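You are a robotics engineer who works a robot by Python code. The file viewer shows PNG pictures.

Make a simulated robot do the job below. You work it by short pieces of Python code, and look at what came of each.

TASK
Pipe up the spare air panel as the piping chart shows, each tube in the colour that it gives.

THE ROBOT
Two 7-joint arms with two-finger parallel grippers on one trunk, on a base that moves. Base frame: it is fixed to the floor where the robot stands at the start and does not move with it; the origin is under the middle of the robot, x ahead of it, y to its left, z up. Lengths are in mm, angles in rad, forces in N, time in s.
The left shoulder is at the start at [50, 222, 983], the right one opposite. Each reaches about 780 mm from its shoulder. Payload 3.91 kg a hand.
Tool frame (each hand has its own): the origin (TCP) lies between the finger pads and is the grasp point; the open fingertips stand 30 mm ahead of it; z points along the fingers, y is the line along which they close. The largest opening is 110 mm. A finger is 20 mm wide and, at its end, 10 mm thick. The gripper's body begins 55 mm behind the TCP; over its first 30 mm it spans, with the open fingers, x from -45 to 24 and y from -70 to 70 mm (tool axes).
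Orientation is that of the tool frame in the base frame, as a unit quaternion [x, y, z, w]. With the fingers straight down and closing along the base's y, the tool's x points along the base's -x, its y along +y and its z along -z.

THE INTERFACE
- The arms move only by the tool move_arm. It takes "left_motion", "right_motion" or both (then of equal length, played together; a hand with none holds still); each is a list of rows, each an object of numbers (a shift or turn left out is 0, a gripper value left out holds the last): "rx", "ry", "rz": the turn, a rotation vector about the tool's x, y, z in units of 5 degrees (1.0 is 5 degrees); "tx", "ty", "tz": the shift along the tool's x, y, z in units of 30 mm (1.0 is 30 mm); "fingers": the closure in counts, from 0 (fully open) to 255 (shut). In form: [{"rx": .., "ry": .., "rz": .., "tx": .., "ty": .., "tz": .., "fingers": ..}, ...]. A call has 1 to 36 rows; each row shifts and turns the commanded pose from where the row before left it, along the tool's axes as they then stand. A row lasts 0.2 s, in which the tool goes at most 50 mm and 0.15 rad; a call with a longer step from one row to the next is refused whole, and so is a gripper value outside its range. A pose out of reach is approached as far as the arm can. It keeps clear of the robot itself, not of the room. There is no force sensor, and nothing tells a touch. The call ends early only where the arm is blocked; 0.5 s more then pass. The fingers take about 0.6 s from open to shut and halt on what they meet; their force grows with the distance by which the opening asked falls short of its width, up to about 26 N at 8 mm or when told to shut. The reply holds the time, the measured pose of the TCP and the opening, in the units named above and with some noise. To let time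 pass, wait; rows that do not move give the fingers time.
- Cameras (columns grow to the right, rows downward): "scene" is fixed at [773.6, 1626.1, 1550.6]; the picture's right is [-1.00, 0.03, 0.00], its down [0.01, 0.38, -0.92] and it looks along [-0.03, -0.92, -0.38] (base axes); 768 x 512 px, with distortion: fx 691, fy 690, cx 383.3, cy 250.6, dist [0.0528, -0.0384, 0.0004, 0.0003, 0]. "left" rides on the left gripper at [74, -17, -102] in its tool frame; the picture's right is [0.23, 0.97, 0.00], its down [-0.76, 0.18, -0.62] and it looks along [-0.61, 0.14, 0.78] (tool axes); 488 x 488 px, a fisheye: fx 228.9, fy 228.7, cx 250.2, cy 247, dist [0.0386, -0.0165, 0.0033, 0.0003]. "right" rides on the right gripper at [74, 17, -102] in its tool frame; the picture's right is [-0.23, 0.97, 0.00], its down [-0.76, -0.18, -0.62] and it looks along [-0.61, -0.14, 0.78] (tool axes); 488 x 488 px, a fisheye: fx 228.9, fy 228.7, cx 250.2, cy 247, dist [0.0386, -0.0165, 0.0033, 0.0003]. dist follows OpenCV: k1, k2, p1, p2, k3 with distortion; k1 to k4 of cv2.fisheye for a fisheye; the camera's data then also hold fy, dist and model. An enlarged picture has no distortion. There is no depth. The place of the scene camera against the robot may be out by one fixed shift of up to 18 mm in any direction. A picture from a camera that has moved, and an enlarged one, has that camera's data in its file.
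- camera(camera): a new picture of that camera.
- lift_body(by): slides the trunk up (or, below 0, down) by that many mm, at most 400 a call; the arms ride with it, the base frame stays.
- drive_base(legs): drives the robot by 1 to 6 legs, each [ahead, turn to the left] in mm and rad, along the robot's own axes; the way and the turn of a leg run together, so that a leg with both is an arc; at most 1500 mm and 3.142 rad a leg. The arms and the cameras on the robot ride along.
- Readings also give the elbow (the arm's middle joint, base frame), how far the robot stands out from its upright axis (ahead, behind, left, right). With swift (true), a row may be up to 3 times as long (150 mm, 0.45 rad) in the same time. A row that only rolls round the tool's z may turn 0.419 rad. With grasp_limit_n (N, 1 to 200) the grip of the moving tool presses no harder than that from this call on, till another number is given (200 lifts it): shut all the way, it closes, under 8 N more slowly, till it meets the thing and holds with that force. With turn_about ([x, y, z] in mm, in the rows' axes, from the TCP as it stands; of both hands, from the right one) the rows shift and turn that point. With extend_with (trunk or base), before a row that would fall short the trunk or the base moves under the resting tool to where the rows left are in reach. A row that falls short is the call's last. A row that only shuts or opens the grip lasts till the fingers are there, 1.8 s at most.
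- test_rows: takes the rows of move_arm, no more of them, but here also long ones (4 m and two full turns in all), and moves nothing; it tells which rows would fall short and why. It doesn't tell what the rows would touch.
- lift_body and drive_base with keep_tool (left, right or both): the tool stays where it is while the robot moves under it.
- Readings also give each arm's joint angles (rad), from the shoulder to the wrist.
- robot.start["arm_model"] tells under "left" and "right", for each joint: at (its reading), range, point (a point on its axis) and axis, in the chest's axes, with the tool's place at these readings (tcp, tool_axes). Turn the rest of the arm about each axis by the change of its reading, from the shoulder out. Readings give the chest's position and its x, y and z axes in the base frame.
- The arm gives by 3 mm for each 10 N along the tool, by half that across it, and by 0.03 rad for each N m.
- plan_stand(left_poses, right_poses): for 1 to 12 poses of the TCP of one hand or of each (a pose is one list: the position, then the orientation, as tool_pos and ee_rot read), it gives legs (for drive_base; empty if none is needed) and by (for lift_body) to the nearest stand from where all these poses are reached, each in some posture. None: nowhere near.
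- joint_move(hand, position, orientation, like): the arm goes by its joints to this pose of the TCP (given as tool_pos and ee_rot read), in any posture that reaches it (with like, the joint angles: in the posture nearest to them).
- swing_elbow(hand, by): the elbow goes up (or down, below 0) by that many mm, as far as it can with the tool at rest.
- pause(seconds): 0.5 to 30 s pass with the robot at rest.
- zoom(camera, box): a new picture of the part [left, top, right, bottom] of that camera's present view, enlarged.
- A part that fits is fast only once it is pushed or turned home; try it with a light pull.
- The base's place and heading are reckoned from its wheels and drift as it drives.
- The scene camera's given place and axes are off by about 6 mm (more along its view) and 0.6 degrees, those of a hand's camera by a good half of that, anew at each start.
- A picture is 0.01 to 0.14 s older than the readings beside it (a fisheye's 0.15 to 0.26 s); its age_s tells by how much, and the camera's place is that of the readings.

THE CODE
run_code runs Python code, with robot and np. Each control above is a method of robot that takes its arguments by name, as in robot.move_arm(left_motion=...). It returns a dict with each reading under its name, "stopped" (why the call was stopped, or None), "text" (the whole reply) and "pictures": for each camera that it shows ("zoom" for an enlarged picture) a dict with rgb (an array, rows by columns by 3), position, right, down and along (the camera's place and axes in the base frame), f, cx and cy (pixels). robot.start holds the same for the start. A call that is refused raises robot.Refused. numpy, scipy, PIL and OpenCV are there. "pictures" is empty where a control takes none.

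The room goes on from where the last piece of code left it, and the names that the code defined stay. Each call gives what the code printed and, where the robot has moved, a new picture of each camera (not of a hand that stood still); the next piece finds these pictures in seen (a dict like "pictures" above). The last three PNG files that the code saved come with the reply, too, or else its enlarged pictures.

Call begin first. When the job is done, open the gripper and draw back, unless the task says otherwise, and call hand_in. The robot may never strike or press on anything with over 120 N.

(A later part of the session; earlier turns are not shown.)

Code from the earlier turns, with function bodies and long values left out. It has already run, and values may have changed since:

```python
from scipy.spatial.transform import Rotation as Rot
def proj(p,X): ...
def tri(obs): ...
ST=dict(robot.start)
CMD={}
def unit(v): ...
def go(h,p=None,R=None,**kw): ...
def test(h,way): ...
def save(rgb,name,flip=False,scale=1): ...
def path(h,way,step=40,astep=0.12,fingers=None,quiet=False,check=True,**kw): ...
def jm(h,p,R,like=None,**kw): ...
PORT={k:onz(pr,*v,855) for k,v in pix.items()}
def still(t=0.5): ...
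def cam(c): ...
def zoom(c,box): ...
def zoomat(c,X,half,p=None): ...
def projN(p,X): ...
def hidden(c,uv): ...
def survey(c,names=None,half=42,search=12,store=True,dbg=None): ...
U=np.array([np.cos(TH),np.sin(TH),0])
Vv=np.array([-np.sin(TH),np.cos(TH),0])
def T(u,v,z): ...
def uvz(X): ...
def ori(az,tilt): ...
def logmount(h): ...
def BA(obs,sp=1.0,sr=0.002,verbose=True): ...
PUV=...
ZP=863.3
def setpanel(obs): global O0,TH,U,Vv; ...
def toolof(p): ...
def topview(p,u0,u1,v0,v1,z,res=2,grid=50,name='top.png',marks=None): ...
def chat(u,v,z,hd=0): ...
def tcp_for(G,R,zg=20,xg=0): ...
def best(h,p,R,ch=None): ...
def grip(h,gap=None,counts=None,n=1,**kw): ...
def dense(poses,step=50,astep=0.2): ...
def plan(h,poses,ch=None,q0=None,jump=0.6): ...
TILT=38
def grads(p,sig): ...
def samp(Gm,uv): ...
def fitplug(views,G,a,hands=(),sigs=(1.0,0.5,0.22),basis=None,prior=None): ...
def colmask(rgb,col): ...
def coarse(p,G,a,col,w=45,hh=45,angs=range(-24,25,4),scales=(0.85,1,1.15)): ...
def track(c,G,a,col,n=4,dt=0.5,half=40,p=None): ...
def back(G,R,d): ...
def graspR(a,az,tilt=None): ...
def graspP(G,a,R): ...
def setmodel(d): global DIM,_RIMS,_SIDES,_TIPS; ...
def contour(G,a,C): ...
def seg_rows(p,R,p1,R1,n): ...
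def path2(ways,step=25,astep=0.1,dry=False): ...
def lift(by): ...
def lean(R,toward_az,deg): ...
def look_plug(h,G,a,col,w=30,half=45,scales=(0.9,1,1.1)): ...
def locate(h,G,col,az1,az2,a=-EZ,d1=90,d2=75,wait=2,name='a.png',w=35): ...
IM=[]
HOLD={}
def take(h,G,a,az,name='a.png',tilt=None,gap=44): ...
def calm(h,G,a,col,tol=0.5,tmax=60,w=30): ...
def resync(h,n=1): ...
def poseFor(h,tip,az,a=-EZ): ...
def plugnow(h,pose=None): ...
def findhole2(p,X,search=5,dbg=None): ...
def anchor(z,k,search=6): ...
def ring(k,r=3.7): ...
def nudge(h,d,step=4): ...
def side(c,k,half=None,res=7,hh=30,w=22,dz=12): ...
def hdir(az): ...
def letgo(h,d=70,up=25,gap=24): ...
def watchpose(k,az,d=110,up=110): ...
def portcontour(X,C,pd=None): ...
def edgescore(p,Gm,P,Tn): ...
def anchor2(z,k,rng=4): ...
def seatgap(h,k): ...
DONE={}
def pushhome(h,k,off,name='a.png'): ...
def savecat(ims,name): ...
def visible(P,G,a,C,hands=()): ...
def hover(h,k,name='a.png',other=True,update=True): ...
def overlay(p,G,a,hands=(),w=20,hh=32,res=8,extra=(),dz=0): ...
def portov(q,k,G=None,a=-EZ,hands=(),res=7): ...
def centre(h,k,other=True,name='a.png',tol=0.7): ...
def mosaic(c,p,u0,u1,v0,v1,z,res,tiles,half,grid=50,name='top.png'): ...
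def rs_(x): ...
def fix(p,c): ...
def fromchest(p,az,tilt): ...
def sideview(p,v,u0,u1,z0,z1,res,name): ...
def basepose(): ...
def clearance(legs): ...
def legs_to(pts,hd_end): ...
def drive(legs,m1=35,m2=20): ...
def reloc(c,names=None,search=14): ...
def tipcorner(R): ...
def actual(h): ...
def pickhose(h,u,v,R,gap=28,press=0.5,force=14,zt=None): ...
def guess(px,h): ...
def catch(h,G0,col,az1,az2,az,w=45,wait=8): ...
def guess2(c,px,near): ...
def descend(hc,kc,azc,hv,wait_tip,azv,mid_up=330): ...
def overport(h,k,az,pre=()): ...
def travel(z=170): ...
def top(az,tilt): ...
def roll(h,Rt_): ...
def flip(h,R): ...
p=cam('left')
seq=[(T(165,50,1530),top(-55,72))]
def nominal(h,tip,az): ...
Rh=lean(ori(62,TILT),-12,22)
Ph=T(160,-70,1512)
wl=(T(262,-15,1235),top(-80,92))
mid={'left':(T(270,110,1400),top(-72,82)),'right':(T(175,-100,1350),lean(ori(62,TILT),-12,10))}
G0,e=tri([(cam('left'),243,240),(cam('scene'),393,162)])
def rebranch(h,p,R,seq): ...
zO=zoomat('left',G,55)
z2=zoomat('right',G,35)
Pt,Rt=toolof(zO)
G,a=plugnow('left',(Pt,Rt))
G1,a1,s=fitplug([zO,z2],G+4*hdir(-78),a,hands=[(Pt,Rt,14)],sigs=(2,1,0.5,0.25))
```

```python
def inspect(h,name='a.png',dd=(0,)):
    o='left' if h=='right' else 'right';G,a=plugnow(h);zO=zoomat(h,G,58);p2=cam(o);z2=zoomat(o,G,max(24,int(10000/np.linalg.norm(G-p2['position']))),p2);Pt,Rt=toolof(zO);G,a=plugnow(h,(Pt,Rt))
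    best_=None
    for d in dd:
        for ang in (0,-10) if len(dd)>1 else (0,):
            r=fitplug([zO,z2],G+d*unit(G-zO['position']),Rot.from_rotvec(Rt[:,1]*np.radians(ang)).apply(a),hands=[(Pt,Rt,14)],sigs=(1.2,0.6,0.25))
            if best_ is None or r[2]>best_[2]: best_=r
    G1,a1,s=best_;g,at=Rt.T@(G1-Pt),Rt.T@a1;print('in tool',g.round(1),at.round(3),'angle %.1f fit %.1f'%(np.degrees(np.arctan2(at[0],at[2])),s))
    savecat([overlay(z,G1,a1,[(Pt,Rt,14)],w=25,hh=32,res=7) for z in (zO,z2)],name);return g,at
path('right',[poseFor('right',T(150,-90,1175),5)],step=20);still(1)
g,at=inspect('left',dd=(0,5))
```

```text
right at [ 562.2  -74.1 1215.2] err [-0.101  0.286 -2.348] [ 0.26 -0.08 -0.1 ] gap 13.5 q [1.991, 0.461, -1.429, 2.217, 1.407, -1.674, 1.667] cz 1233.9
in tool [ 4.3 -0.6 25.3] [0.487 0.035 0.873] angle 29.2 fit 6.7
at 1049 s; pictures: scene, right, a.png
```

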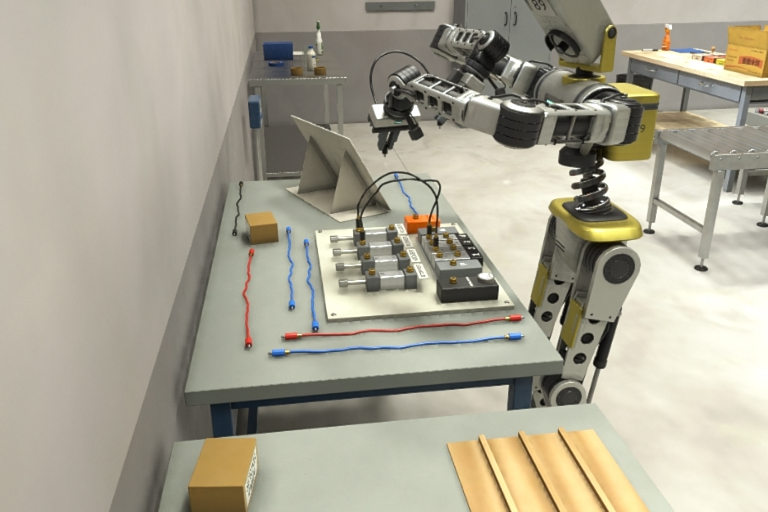

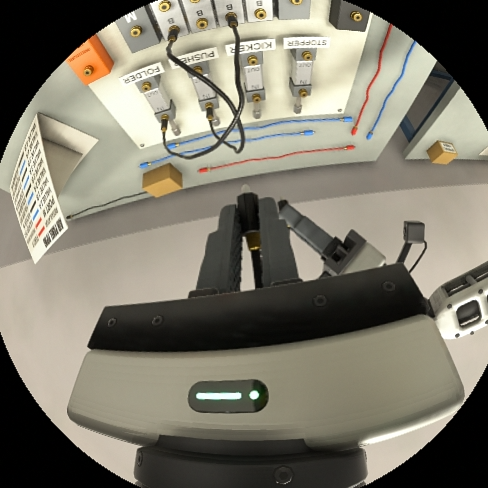

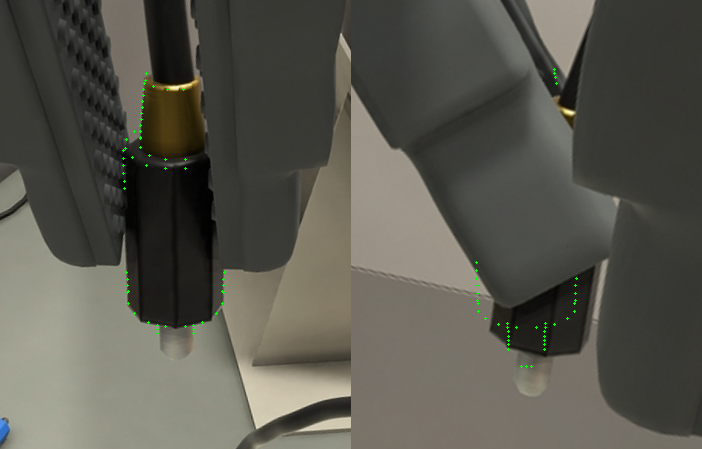

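```python
def inspect(h,name='a.png',starts=((0,0),)):
    o='left' if h=='right' else 'right';G,a=plugnow(h);zO=zoomat(h,G,58);p2=cam(o);z2=zoomat(o,G,max(24,int(10000/np.linalg.norm(G-p2['position']))),p2);Pt,Rt=toolof(zO);G,a=plugnow(h,(Pt,Rt))
    rs=[fitplug([zO,z2],G+d*unit(G-zO['position'])+s*a,a,hands=[(Pt,Rt,14)],sigs=(0.9,0.5,0.25)) for d,s in starts]
    G1,a1,s=max(rs,key=lambda r:r[2]);g,at=Rt.T@(G1-Pt),Rt.T@a1;print([round(r[2],1) for r in rs],'in tool',g.round(1),at.round(3),'angle %.1f'%(np.degrees(np.arctan2(at[0],at[2]))))
    savecat([overlay(z,G1,a1,[(Pt,Rt,14)],w=25,hh=32,res=7) for z in (zO,z2)],name);return g,at
path('right',[poseFor('right',T(150,-90,1165),-3)],step=20);still(1)
g,at=inspect('left',starts=[(4,3),(7,3),(10,3),(7,5)])
```

```text
right at [ 562.8  -71.9 1206.8] err [ 0.73   0.697 -0.748] [ 0.22  0.05 -0.13] gap 13.5 q [1.993, 0.396, -1.466, 2.189, 1.401, -1.737, 1.819] cz 1233.9
[np.float64(7.0), np.float64(7.0), np.float64(7.0), np.float64(7.0)] in tool [ 2.4 -0.2 29.3] [0.601 0.014 0.799] angle 36.9
at 1051 s; pictures: scene, right, a.png
```

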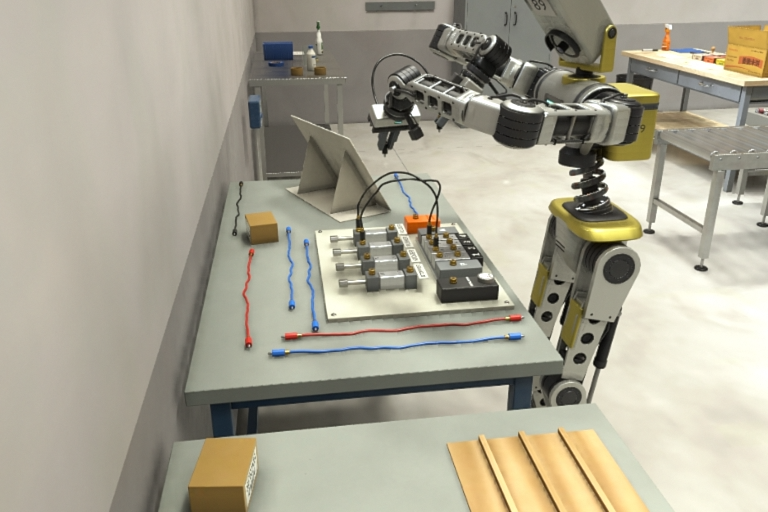

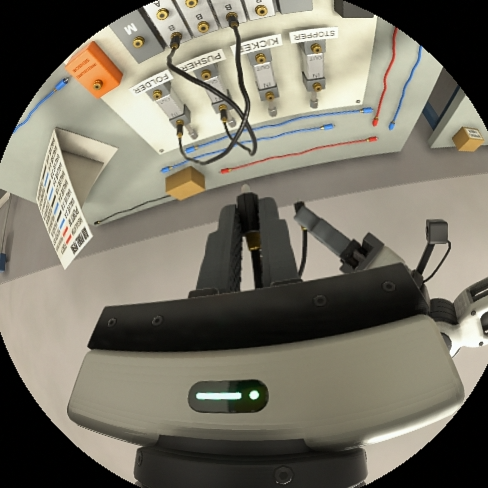

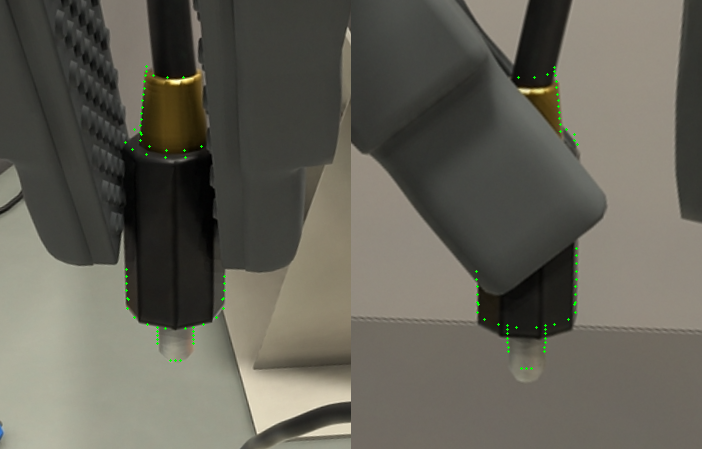

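```python
HOLD['left']=(g,unit(at*[1,0,1]))
def hosecheck(ways,lim=385):
    cur=dict(CMD)
    for w in ways:
        cur.update(w);d=np.linalg.norm(plugnow('left',cur['left'])[0]-plugnow('right',cur['right'])[0]);assert d<lim,d
def descend(hc,kc,azc,hv,wait_tip,azv,zmid=1130,mid_c=None,mid_v=None):
    pc=np.r_[PORT[kc][:2],zmid] if mid_c is None else mid_c;pv=np.r_[np.array(wait_tip)[:2],zmid+40] if mid_v is None else mid_v
    w1=poseFor(hc,pc,azc);w2=poseFor(hc,PORT[kc]+[0,0,60],azc);w3=poseFor(hc,PORT[kc]+[0,0,11],azc);wv=poseFor(hv,wait_tip,azv);wv1=poseFor(hv,pv,azv)
    ways=[{hc:w1,hv:wv1},{hc:w2,hv:wv}];hosecheck(ways+[{hc:w3}])
    path2(ways,step=18);path(hc,[w3],step=10,quiet=True);still(1)
resync('left');resync('right')
descend('left','KI',-78,'right',T(125,-5,975),12)
off,a1=hover('left','KI','b.png',update=False)
```

```text
left at [761.   10.6 970.5] err [1.993 1.202 0.298] [ 0.03 -0.04  0.02] gap 13.3 q [1.339, 0.342, -1.545, 1.054, 1.873, -0.932, -0.833] cz 1234.0
right at [ 527.7    5.2 1017. ] err [-0.752 -0.6   -0.548] [-0.24 -0.12  0.06] gap 13.5 q [1.669, 0.098, -1.892, 2.178, 0.843, -1.506, 1.993] cz 1234.0
KI tip [1.5  0.46 6.98] lean [-0.3  1.1] in tool [ 1.7 -0.  31.2] 37.9 shifts [1.2, 0.6] port [6.6, 7.3] fit 7.9
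at 1059 s; pictures: scene, right, left, b.png
```

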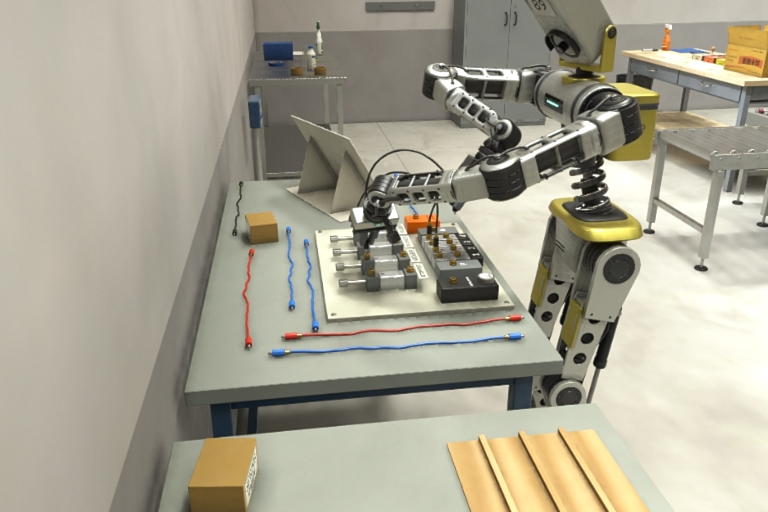

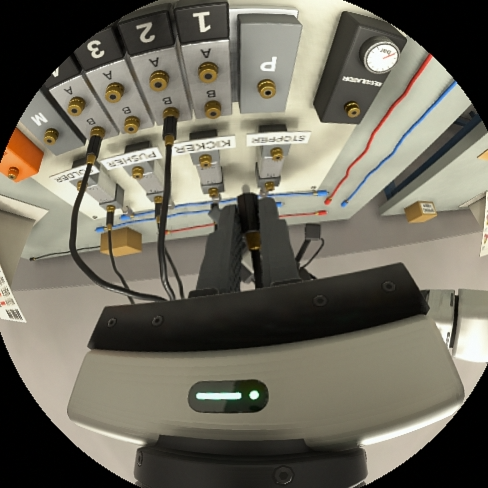

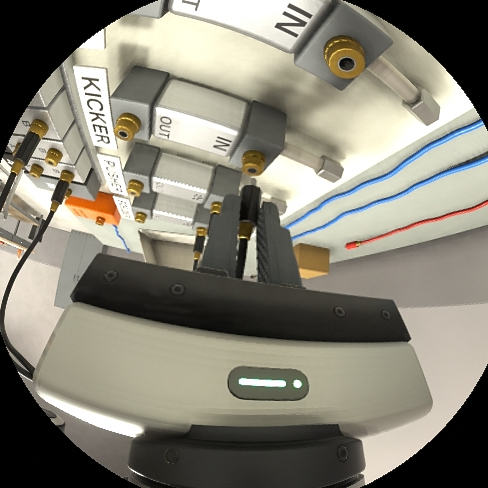

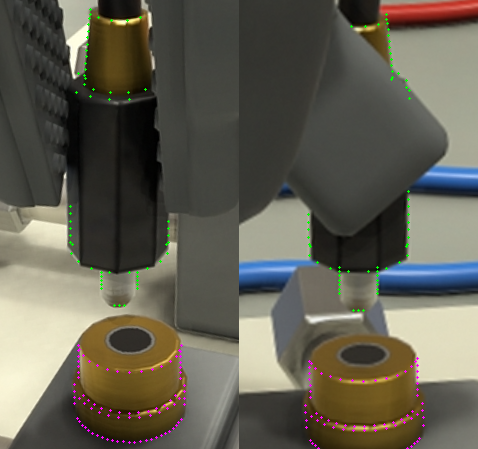

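```python
off,a1=hover('left','KI','b.png',update=True)
off=centre('left','KI');pushhome('left','KI',off,'a.png')
letgo('left');grip('left',44)
path('left',[(CMD['left'][0]+[0,0,40]+50*Vv,None),watchpose('B1',-92,150,75)],step=25)
off,a1=overport('right','B1',0)
```

```text
KI tip [1.48 0.46 6.98] lean [-0.4  1.1] in tool [ 1.7 -0.  31.2] 37.9 shifts [1.2, 0.6] port [6.6, 7.3] fit 7.9
KI tip [1.5  0.48 6.96] lean [-0.4  1.1] in tool [ 1.7 -0.  31.2] 38.0 shifts [1.2, 0.6] port [6.5, 7.3] fit 7.9
KI tip [ 0.71 -0.27  5.61] lean [-0.3  1.1] in tool [ 1.5 -0.  31.5] 38.0 shifts [2.1, 0.6] port [6.3, 7.1] fit 7.5
KI tip [ 0.72 -0.32  3.56] lean [-0.  1.] in tool [ 1.4  0.  31. ] 37.7 shifts [1.9, 0.7] port [6.3, 7.1] fit 7.3
KI tip [-0.23 -0.04  2.42] lean [-0.2  1.2] in tool [ 1.2  0.2 31.8] 38.1 shifts [2.6, 0.7] port [6.4, 7.0] fit 7.5
KI entered: gap 6.4 lat 0.1 slip 0.0 | over 6.5: gap 1.3 slip -0.3 | over 8.5: gap 1.1 slip -0.3 | over 10.5: gap 1.1 slip -0.5 | over 12.0: gap 1.1 slip -0.6 | pulled: gap 0.1 slip -0.3
left gap 24.1 None
left gap 44.1 None
left at [563.7 154.5 950.9] err [ 0.336 -1.605 -3.948] [ 0.11 -0.16 -0.1 ] gap 44.1 q [1.155, 1.107, -1.511, 1.84, 1.911, -0.937, -1.122] cz 1237.6
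B1 tip [-0.12  2.32 11.94] lean [-0.7 -0. ] in tool [ 2.  -0.2 26.4] 38.6 shifts [0.5, 1.6] port [6.7, 6.0] fit 8.6
at 1080 s; pictures: scene, right, left, a.png, b.png
```

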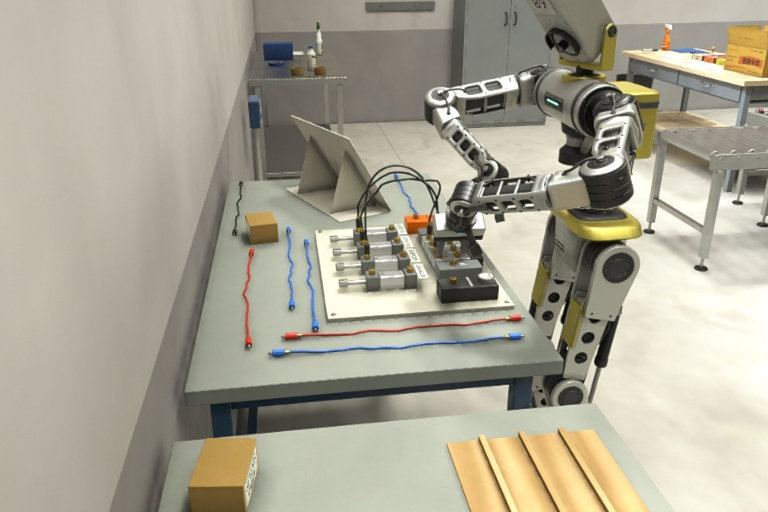

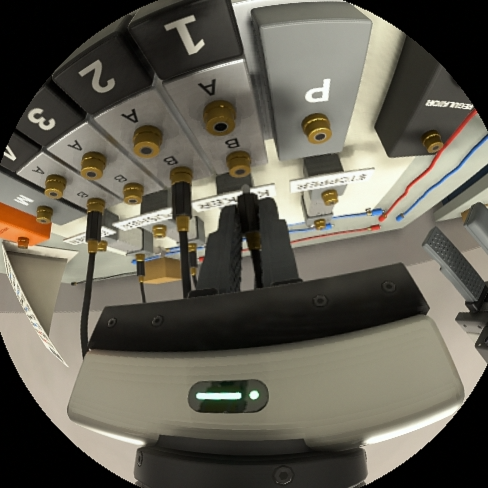

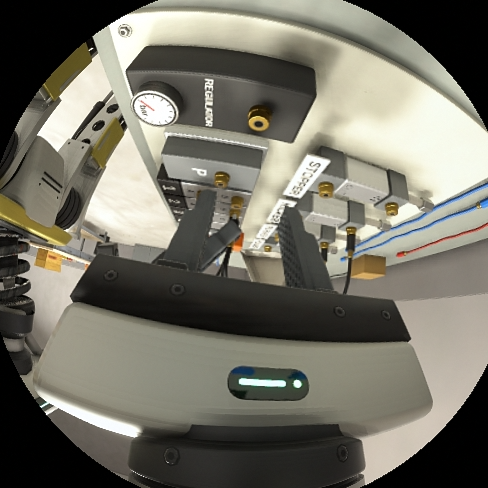

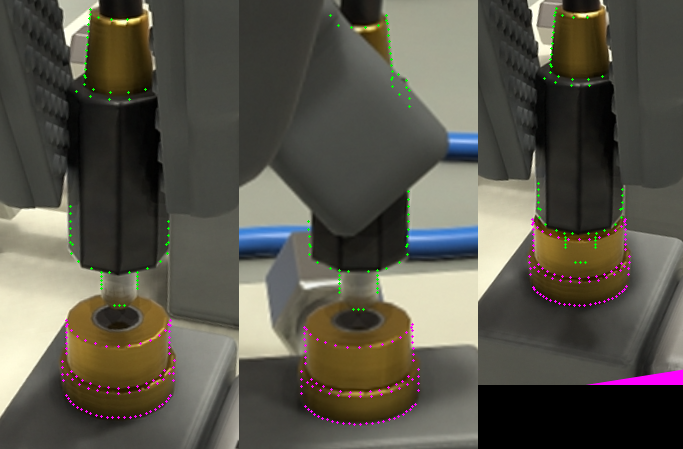

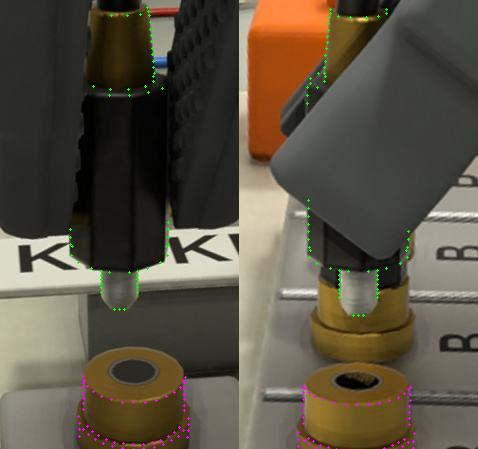

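```python
def pushhome(h,k,off,name='a.png'):
    z0=CMD[h][0][2]-off[2]-9
    nudge(h,[-0.5*off[0],-0.5*off[1],-off[2]-5],2);still(0.5);g,lat,slip,im=seatgap(h,k);log=['entered: gap %.1f lat %.1f slip %.1f'%(g,lat,slip)]
    if g>7.6 or lat>1.6:
        IM.append(im);savecat(IM,name);nudge(h,[0,0,9]);raise RuntimeError('stem did not enter: '+log[0])
    for over in (6.5,8.5,10.5):
        nudge(h,[0,0,z0-over-CMD[h][0][2]],2);still(0.5);g,lat,slip,im=seatgap(h,k);log.append('over %.1f: gap %.1f slip %.1f'%(over,g,slip))
        if g<1.5: break
    if g<1.5: nudge(h,[0,0,-1.2],2)
    nudge(h,[0,0,z0+slip+3-CMD[h][0][2]],3);still(0.5);g2,lat,slip2,im=seatgap(h,k);log.append('pulled: gap %.1f slip %.1f'%(g2,slip2))
    nudge(h,[0,0,-3],3);IM.append(im);savecat(IM,name);print(k,' | '.join(log))
    if g2>1.0: raise RuntimeError('not seated')
    DONE[k]=g2
off=centre('right','B1');pushhome('right','B1',off,'a.png')
letgo('right',d=45,up=30)
path('right',[(T(70,-120,1050),ori(30,TILT)),(T(110,-330,1150),ori(50,TILT))])
resync('left')
seq=[(T(190,320,1000),ori(-20,10)),(T(185,326,900),ori(0,0))]
print(plan('left',[CMD['left']]+seq+[(T(185,326,831),ori(0,0))],q0=ST['left_joint angles'])[0])
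path('left',seq);still()
p=cam('left');topview(p,40,300,220,430,805,3.5,20,'b.png');save(zoomat('scene',T(250,-100,940),90)['rgb'],'c.png')
```

```text
B1 tip [-0.13  2.31 11.95] lean [-0.7 -0. ] in tool [ 2.  -0.2 26.4] 38.6 shifts [0.6, 1.7] port [6.8, 6.0] fit 8.7
B1 tip [ 0.54 -0.58  5.6 ] lean [-0.8 -0. ] in tool [ 2.2 -0.1 25.8] 38.8 shifts [0.5, 1.7] port [6.4, 6.5] fit 8.1
B1 tip [-0.51 -0.46  2.82] lean [-0.6 -0.1] in tool [ 2.8  0.1 24.4] 38.6 shifts [1.4, 1.7] port [6.1, 6.0] fit 7.7
B1 entered: gap 5.5 lat 0.2 slip 0.2 | over 6.5: gap -0.4 slip 0.2 | pulled: gap -0.0 slip 0.1
right gap 24.3 None
Traceback (most recent call last):
  File "code83", line 17, in <module>
    path('right',[(T(70,-120,1050),ori(30,TILT)),(T(110,-330,1150),ori(50,TILT))])
    ~~~~^^^^^^^^^^^^^^^^^^^^^^^^^^^^^^^^^^^^^^^^^^^^^^^^^^^^^^^^^^^^^^^^^^^^^^^^^^
  File "code12", line 7, in path
    if 'every row is in reach' not in t: raise RuntimeError('not reachable: '+t)
                                         ^^^^^^^^^^^^^^^^^^^^^^^^^^^^^^^^^^^^^^^
RuntimeError: not reachable: right hand would fall short: row 4, 5, 6, 7, 8, 9, 10, 11 (row 4: joint 4 at its end (1 is at the shoulder); short by 18.0 mm and 0.052 rad; another posture of the arm reaches the last pose; with extend_with the robot looks for a place from which the rows are in reach)
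at 1091 s; pictures: scene, right, a.png
```

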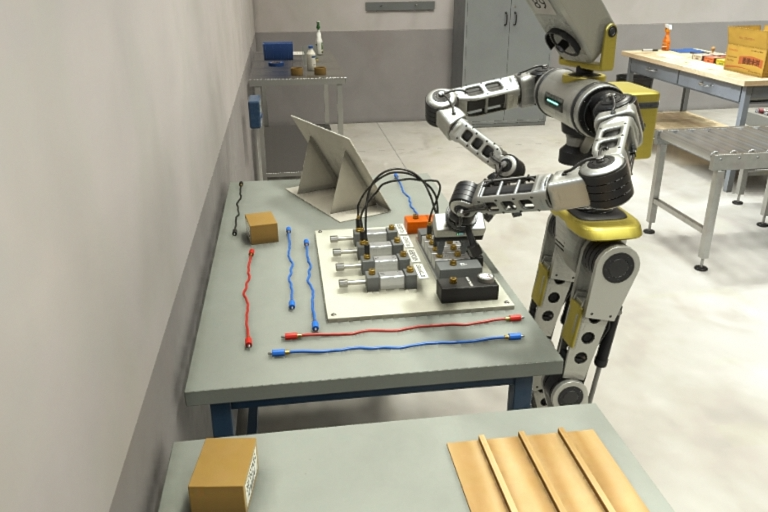

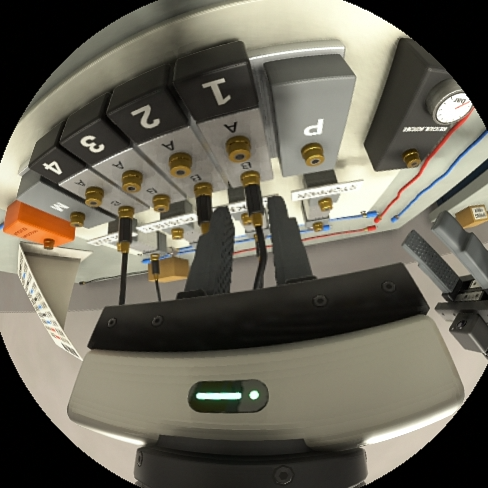

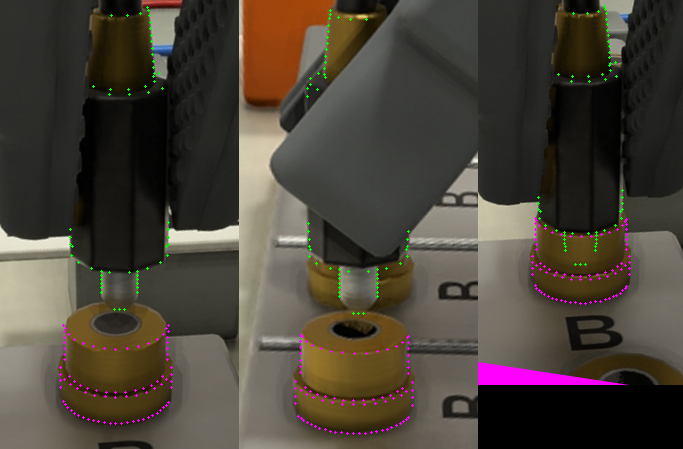

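```python
PARKR=(T(200,-290,1180),ori(50,TILT));PARKL=(T(200,190,1180),ori(-50,TILT))
path('right',[(T(90,-25,1130),ori(5,30)),(T(170,-120,1190),ori(30,TILT)),PARKR])
resync('left')
seq=[(T(190,320,1000),ori(-20,10)),(T(185,326,900),ori(0,0))]
print(plan('left',[CMD['left']]+seq+[(T(185,326,831),ori(0,0))],q0=ST['left_joint angles'])[0])
path('left',seq);still()
p=cam('left');topview(p,40,300,220,430,805,2.5,20,'b.png');save(zoomat('scene',T(250,-100,940),90)['rgb'],'c.png')
```

```text
right at [ 647.4 -264.9 1180.9] err [0.595 0.178 0.9  ] [ 0.34  0.08 -0.21] gap 24.3 q [1.587, 1.316, -1.258, 2.046, 1.806, -1.196, -0.113] cz 1237.1
0.58
left at [566.1 346.5 904.3] err [2.379 1.022 4.3  ] [0.34 0.02 0.18] gap 44.1 q [1.286, 1.168, -1.667, 1.648, 1.419, -1.227, 0.513] cz 1235.3
at 1099 s; pictures: scene, right, left, b.png, c.png
```

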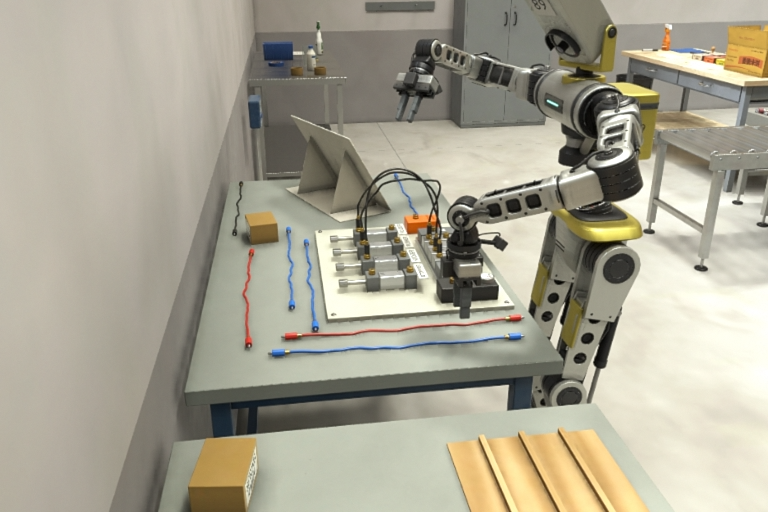

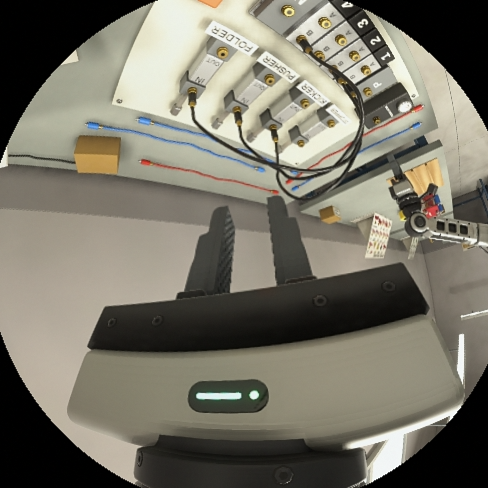

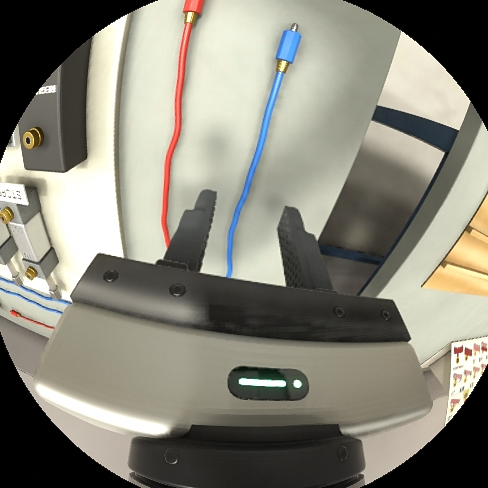

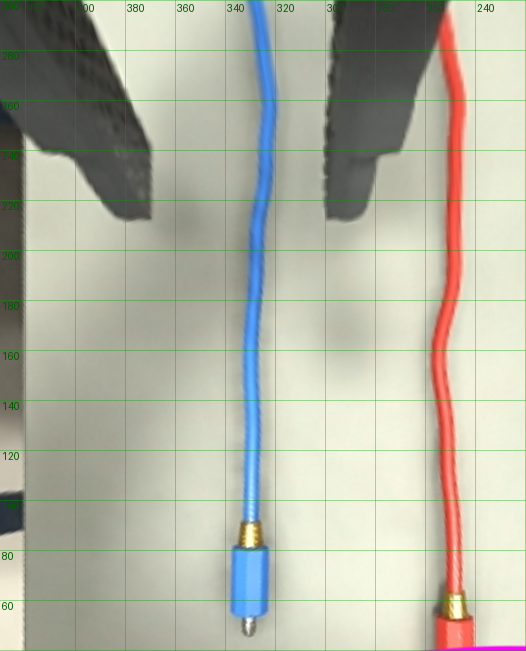

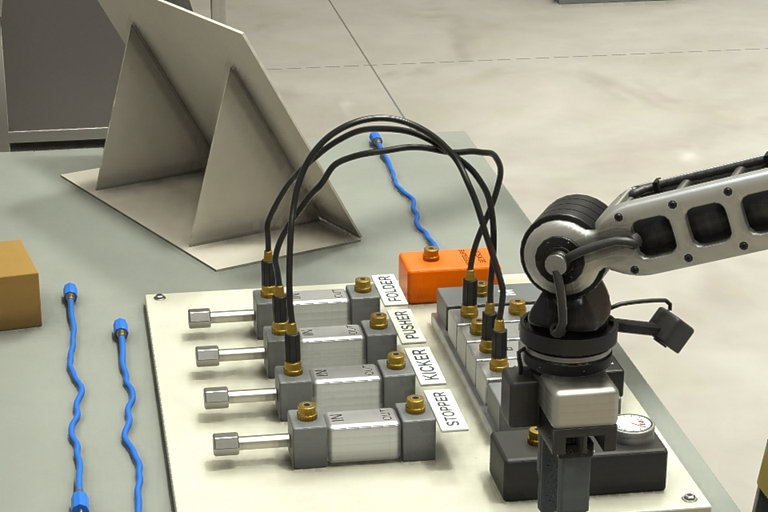

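```python
def calm(h,G,a,col,tol=0.8,tmax=330,w=30):
    p=cam(h);t0=ST['clock'];log=[]
    while True:
        Gs=[]
        for dt in (0.5,0.8,0):
            z=zoomat(h,G,55,p);c=coarse(z,G,a,col,w,w,angs=range(-16,17,4),scales=(0.88,1,1.12));G_,a_,s=fitplug([z],c[1],c[2],sigs=(1.0,0.4));Gs.append(G_)
            if dt: still(dt)
        Gs=np.array(Gs);G=Gs.mean(0);a=a_;w_=unit(G-z['position']);d=Gs-G;dp=d@w_;dm=2*np.linalg.norm(d-dp[:,None]*w_,axis=1).max();log.append((round(dm,1),round(np.ptp(dp),1)))
        if dm<tol and np.ptp(dp)<4: print('calm after %.0f s'%(ST['clock']-t0),np.array(log).tolist());return G,a
        if ST['clock']-t0>tmax: raise RuntimeError('still swinging %s'%log)
        still(30 if dm>3 else 12)
im0=pickhose('left',182,329,ori(0,0),gap=30,press=-0.8)
path('left',[(T(230,329,1050),ori(0,10)),(T(230,329,1230),ori(0,30)),(T(220,320,1400),ori(-20,42))],step=18)
drive([[-190,0]])
def W(u,v,z):
    """place given for the usual working stand, carried along with the base"""
    b=basepose();return T(u+b[0]+238,v+b[1]+55,z)
path('left',[(W(160,60,1490),ori(-55,42))],step=12);still(20)
save(zoom('scene',[380,0,680,200])['rgb'],'a.png')
```

```text
left gap 30.5 None
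place error [0.3 0.  2.9]
down, error [-0.9  1.1  0.6]
left gap 5.8 None
gap 5.8
left at [ 602.8  342.9 1403.5] err [ 3.63  -0.488  3.5  ] [0.39 0.04 0.13] gap 5.8 q [2.066, 1.101, -1.117, 1.463, 1.665, -1.751, 0.101] cz 1237.4
clearance (208, 104, (-426, -53, np.float64(0.5)))
base [-415.6  -45.7    0.5]
left at [ 389.5   67.5 1489.7] err [-1.227 -0.442 -0.3  ] [-0.09 -0.11  0.31] gap 5.8 q [2.189, 0.586, -1.005, 1.365, 1.96, -1.761, 0.162] cz 1236.7
at 1144 s; pictures: scene, right, left, a.png
```

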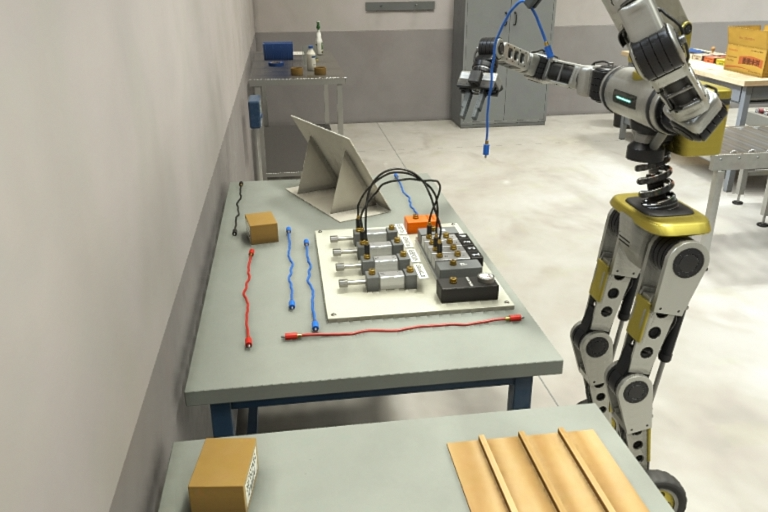

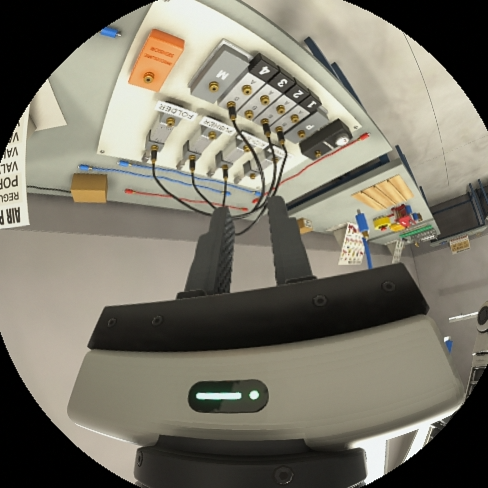

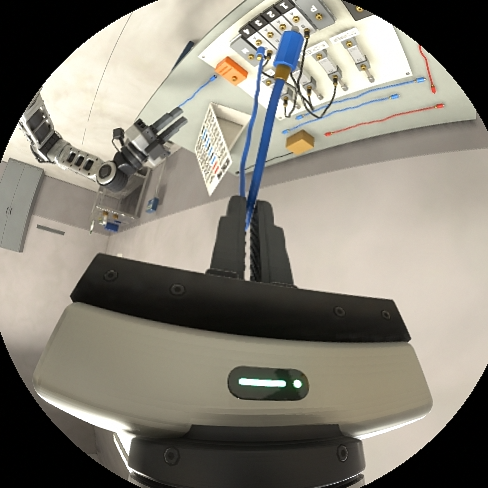

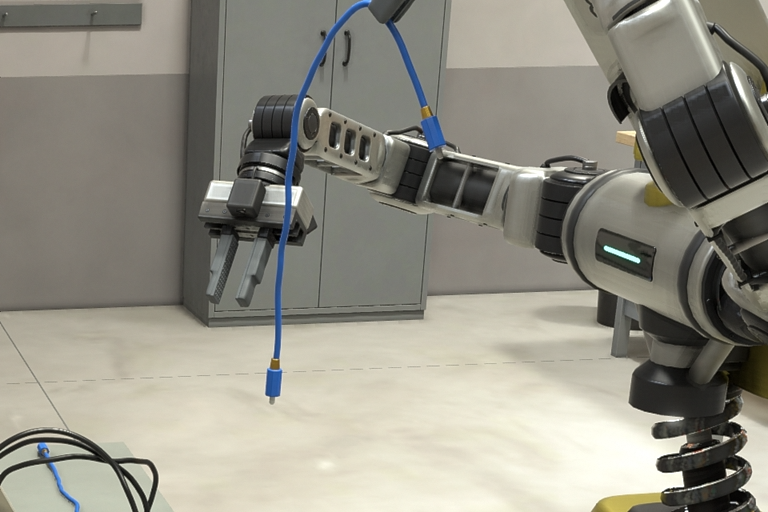

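```python
G0=guess((486,150),'left');print(uvz(G0))
catch('right',G0,'blue',50,90,65)
def swapLR(kind,wl_tilt=70,ztop=1470):
    """right hand goes up with its plug, the left brings the hose down and lets go; gives the expected place of the hanging plug"""
    if kind=='KS': Rh=lean(ori(62,TILT),-12,22);Rm=lean(ori(62,TILT),-12,10);Ph=W(150,-90,ztop);Gx=W(262,-75,ztop-410);ml=W(270,110,ztop-110);mr=W(175,-110,ztop-160)
    else: Rh=lean(ori(70,TILT),155,22);Rm=lean(ori(70,TILT),155,10);Ph=W(270,-115,ztop);Gx=W(177,-62,ztop-406);ml=W(175,120,ztop-110);mr=W(265,-120,ztop-160)
    wl=(Gx+[0,0,140]+45*Vv,ori(-80,wl_tilt))
    path2([{'left':(ml,ori(-70,(wl_tilt+45)/2)),'right':(mr,Rm)},{'left':wl,'right':(Ph,Rh)}],step=18);still(3)
    grip('left',44,grasp_limit_n=200)
    path('left',[(wl[0]+85*Vv,ori(-80,60)),(Gx+150*Vv+[0,0,30],ori(-85,TILT))],step=20,quiet=True);still(20)
    return Gx
Gx=swapLR('KS');print(proj(cam('left'),Gx))
```

```text
[  48.29   -24.852 1130.143]
right gap 44.2 None
calm after 17 s [[2.6, 7.5], [0.7, 3.4]]
first sight [  54.  -30. 1125.]
located [  50.4  -33.3 1126.3] axis [ 0.04 -0.01 -1.  ] scores 2.00 1.93 7.7 miss [0.44, 0.44] moved from single view 2.0
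correction [ 1.2  0.2 -0.3] plug moved 0.1, depth 0.3
right gap 19.2 None
right gap 13.6 None
in tool [ 2.1 -0.2 26.3] [0.7  0.01 0.71]
left at [ 503.3  -10.8 1201.7] err [ 1.239 -0.584  1.7  ] [ 0.1  -0.47  0.27] gap 5.8 q [1.216, 0.66, -0.958, 1.667, 1.957, -0.909, -0.639] cz 1231.2
right at [ 395.7  -83.5 1469.6] err [-1.69  -1.257 -0.4  ] [-0.04 -0.22  0.11] gap 13.6 q [2.176, 0.335, -1.068, 1.087, 2.218, -1.815, 0.279] cz 1231.2
left gap 43.6 None
[215.903 243.342]
at 1222 s; pictures: scene, right, left, a.png
```

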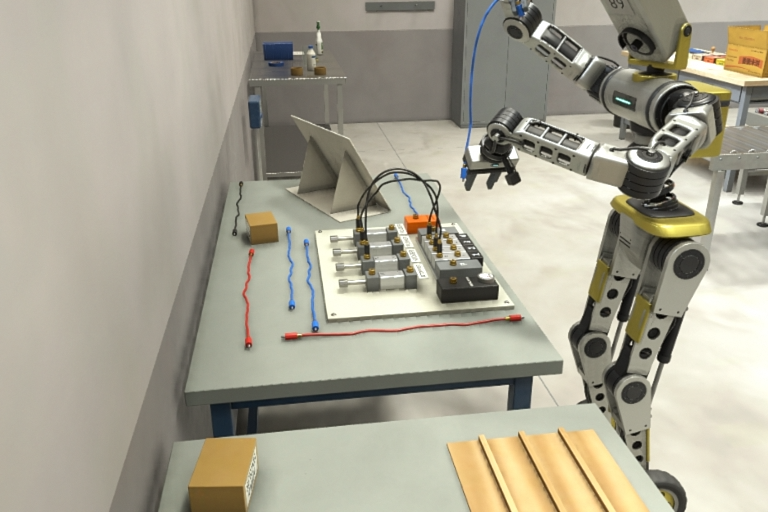

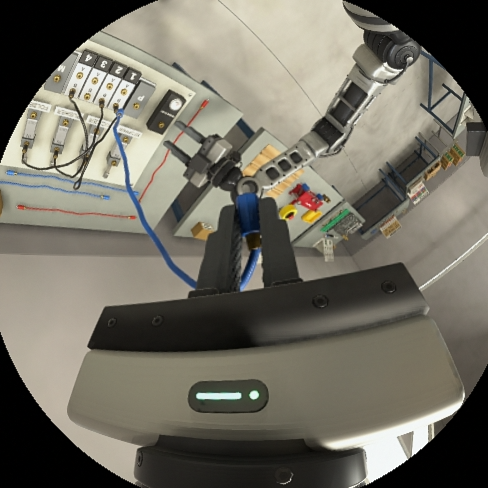

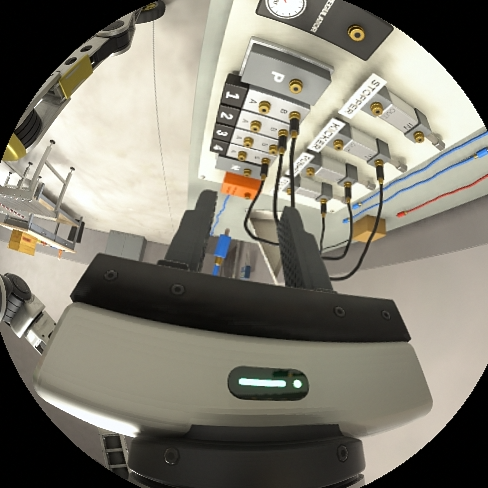

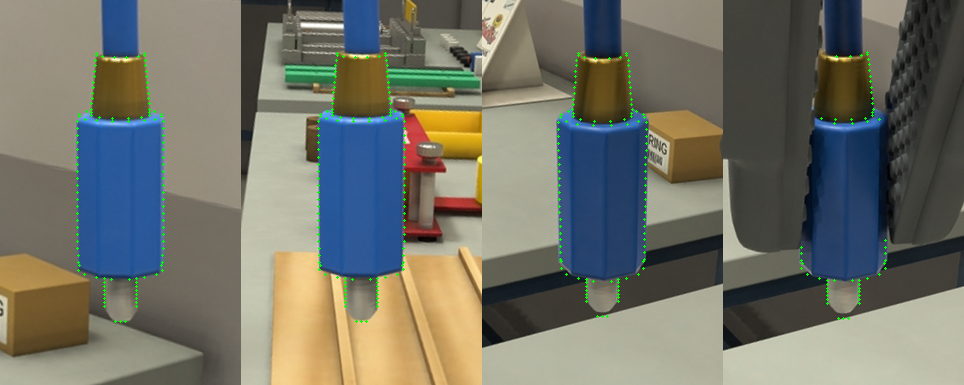

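```python
catch('left',Gx,'blue',-95,-55,-75)
def carry(tl,azl,tr,azr,via=None):
    resync('left');resync('right');ways=(via or [])+[{'left':poseFor('left',tl,azl),'right':poseFor('right',tr,azr)}];hosecheck(ways,420);path2(ways,step=18)
carry(W(270,50,1150),-80,W(150,-60,1200),20,via=[{'left':poseFor('left',W(275,-20,1100),-78),'right':poseFor('right',W(170,-100,1340),45)}])
drive([[-238-basepose()[0],0]])
reloc('right',['P','REG','SO','SI','KO','A1','A2','PO'],search=14);print(basepose())
```

```text
calm after 6 s [[0.0, 0.3]]
first sight [  92.  -61. 1063.]
located [  91.5  -57.4 1064.4] axis [ 0.08  0.21 -0.98] scores 1.99 2.00 6.8 miss [0.71, 0.71] moved from single view 3.7
correction [-2.3 -1.7 -1.6] plug moved 1.8, depth 3.1
left gap 19.7 None
left gap 13.9 None
in tool [ 0.7  0.1 26.3] [0.63 0.   0.78]
left at [ 496.7   81.5 1192.1] err [-0.818 -1.083 -0.448] [ 0.04  0.01 -0.09] gap 13.9 q [1.473, 0.702, -1.049, 1.524, 1.836, -1.468, -0.56] cz 1230.3
right at [ 382.7  -55.  1243.4] err [0.215 3.167 0.852] [0.1  0.   0.34] gap 13.6 q [2.112, 0.44, -1.473, 2.108, 1.508, -1.452, 1.388] cz 1230.3
clearance (200, 96, (-238, -44, np.float64(0.5)))
base [-234.9  -45.7    0.6]
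{}
Traceback (most recent call last):
  File "code87", line 7, in <module>
    reloc('right',['P','REG','SO','SI','KO','A1','A2','PO'],search=14);print(basepose())
    ~~~~~^^^^^^^^^^^^^^^^^^^^^^^^^^^^^^^^^^^^^^^^^^^^^^^^^^^^^^^^^^^^^
  File "code56", line 33, in reloc
    print({k:(uvz(x)[:2]-PUV[k]).round(1).tolist() for k,x in out.items()});assert len(out)>=3;setpanel(out)
                                                                                   ^^^^^^^^^^^
AssertionError
at 1281 s; pictures: scene, right, left, a.png
```

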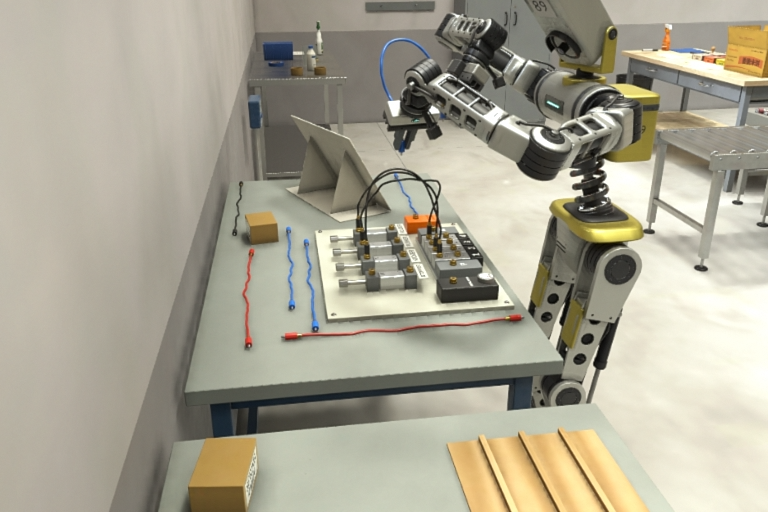

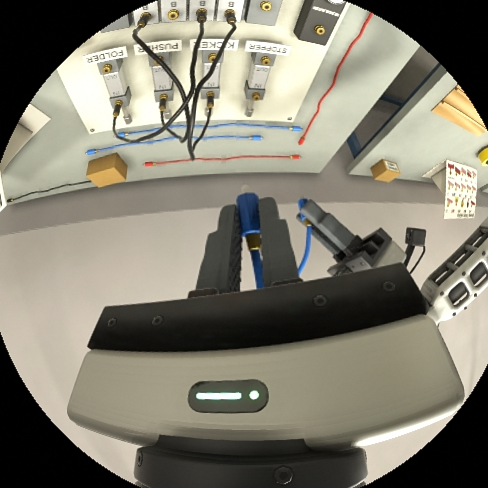

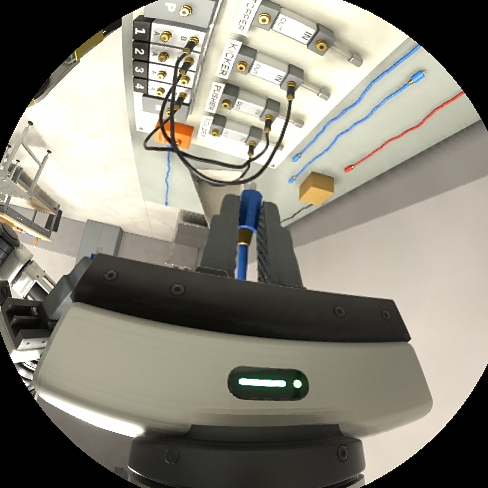

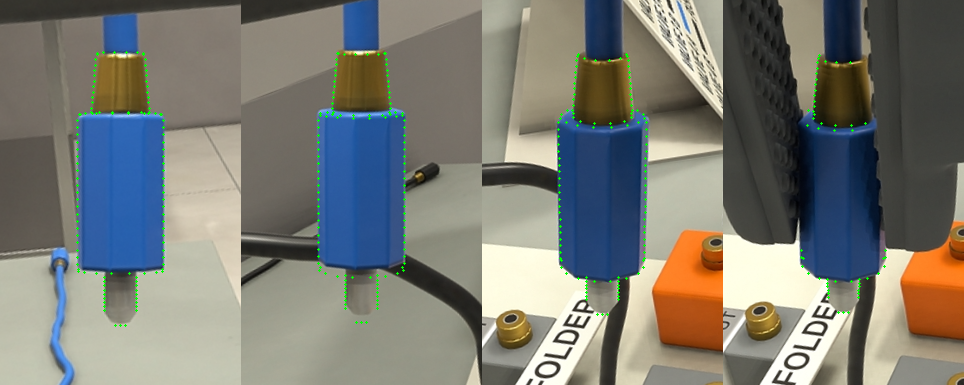

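```python
def reloc(c,names=None,search=16):
    p=cam(c);out={};fail=[]
    for k in names or [k for k in PUV if k not in DONE]:
        uv=proj(p,PORT[k]);d=PORT[k]-p['position']
        if hidden(c,uv) or -d[2]/np.linalg.norm(d)<0.4: fail.append(k+':hid');continue
        f=findhole2(zoomat(c,PORT[k],max(28,int((search+14)*300/np.linalg.norm(d))),p),PORT[k],search)
        if f and f[2]>0.66: out[k]=f[0]
        else: fail.append(k+(':%.2f'%f[2] if f else ':none'))
    D={k:uvz(x)[:2]-PUV[k] for k,x in out.items()};print({k:d.round(1).tolist() for k,d in D.items()},fail);assert len(out)>=3
    md=np.median(list(D.values()),0);out={k:x for k,x in out.items() if np.linalg.norm(D[k]-md)<4};assert len(out)>=3;setpanel(out)
reloc('left',['P','SO','SI','KO','A1','A2','PO','FO'],search=20);print(basepose())
savecat([topview(cam(c),60,400,-300,160,ZP,1.3,50,None,marks=list(PORT.values())) for c in ('left','right')],'a.png')
```

```text
{'SO': [-1.0, -0.4], 'SI': [-0.6, -0.2], 'KO': [-0.7, -0.9], 'A2': [-1.3, -1.0], 'PO': [-0.5, -1.2]} ['P:none', 'A1:none', 'FO:0.63']
panel [415.202  -0.225   0.   ] 0.11257286305662308 res 0.5522134866802787
(np.float64(-234.144169417675), np.float64(-44.1519762585708), np.float64(0.482839380234269))
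at 1281 s; pictures: a.png
```

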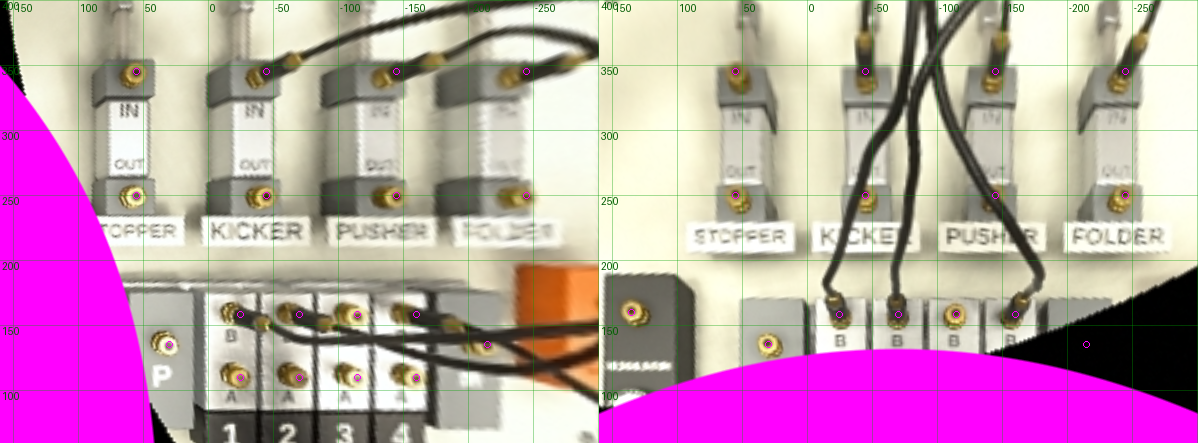

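```python
def descend2(hc,kc,azc,hv,wait_tip,azv,side_d=70,zmid=1130):
    S=PORT[kc]-side_d*hdir(azc);resync('left');resync('right')
    w1=poseFor(hc,np.r_[S[:2],zmid],azc);w2=poseFor(hc,S+[0,0,50],azc);w3=poseFor(hc,PORT[kc]+[0,0,30],azc);w4=poseFor(hc,PORT[kc]+[0,0,11],azc)
    wv=poseFor(hv,wait_tip,azv);wv1=poseFor(hv,np.r_[np.array(wait_tip)[:2],zmid+20],azv)
    ways=[{hc:w1,hv:wv1},{hc:w2,hv:wv}];hosecheck(ways+[{hc:w4}])
    path2(ways,step=18);path(hc,[w3,w4],step=10,quiet=True);still(1)
descend2('left','KO',-85,'right',T(100,0,975),12)
off,a1=hover('left','KO','b.png',update=False)
```

```text
left at [652.3  64.4 954.8] err [ 0.087 -0.022 -1.048] [0.02 0.04 0.12] gap 13.9 q [1.026, 0.689, -1.203, 1.593, 1.607, -1.073, -0.78] cz 1228.1
right at [ 500.3    7.4 1017.1] err [-2.005  0.483 -0.448] [ 0.19 -0.05  0.11] gap 13.6 q [1.845, -0.01, -1.974, 2.232, 0.942, -1.422, 2.185] cz 1228.1
KO tip [-0.81 -4.76 11.1 ] lean [-0.2 -0.3] in tool [-0.   0.3 27.9] 37.7 shifts [1.0, 1.8] port [6.2, 6.9] fit 6.9
at 1289 s; pictures: scene, right, left, b.png
```

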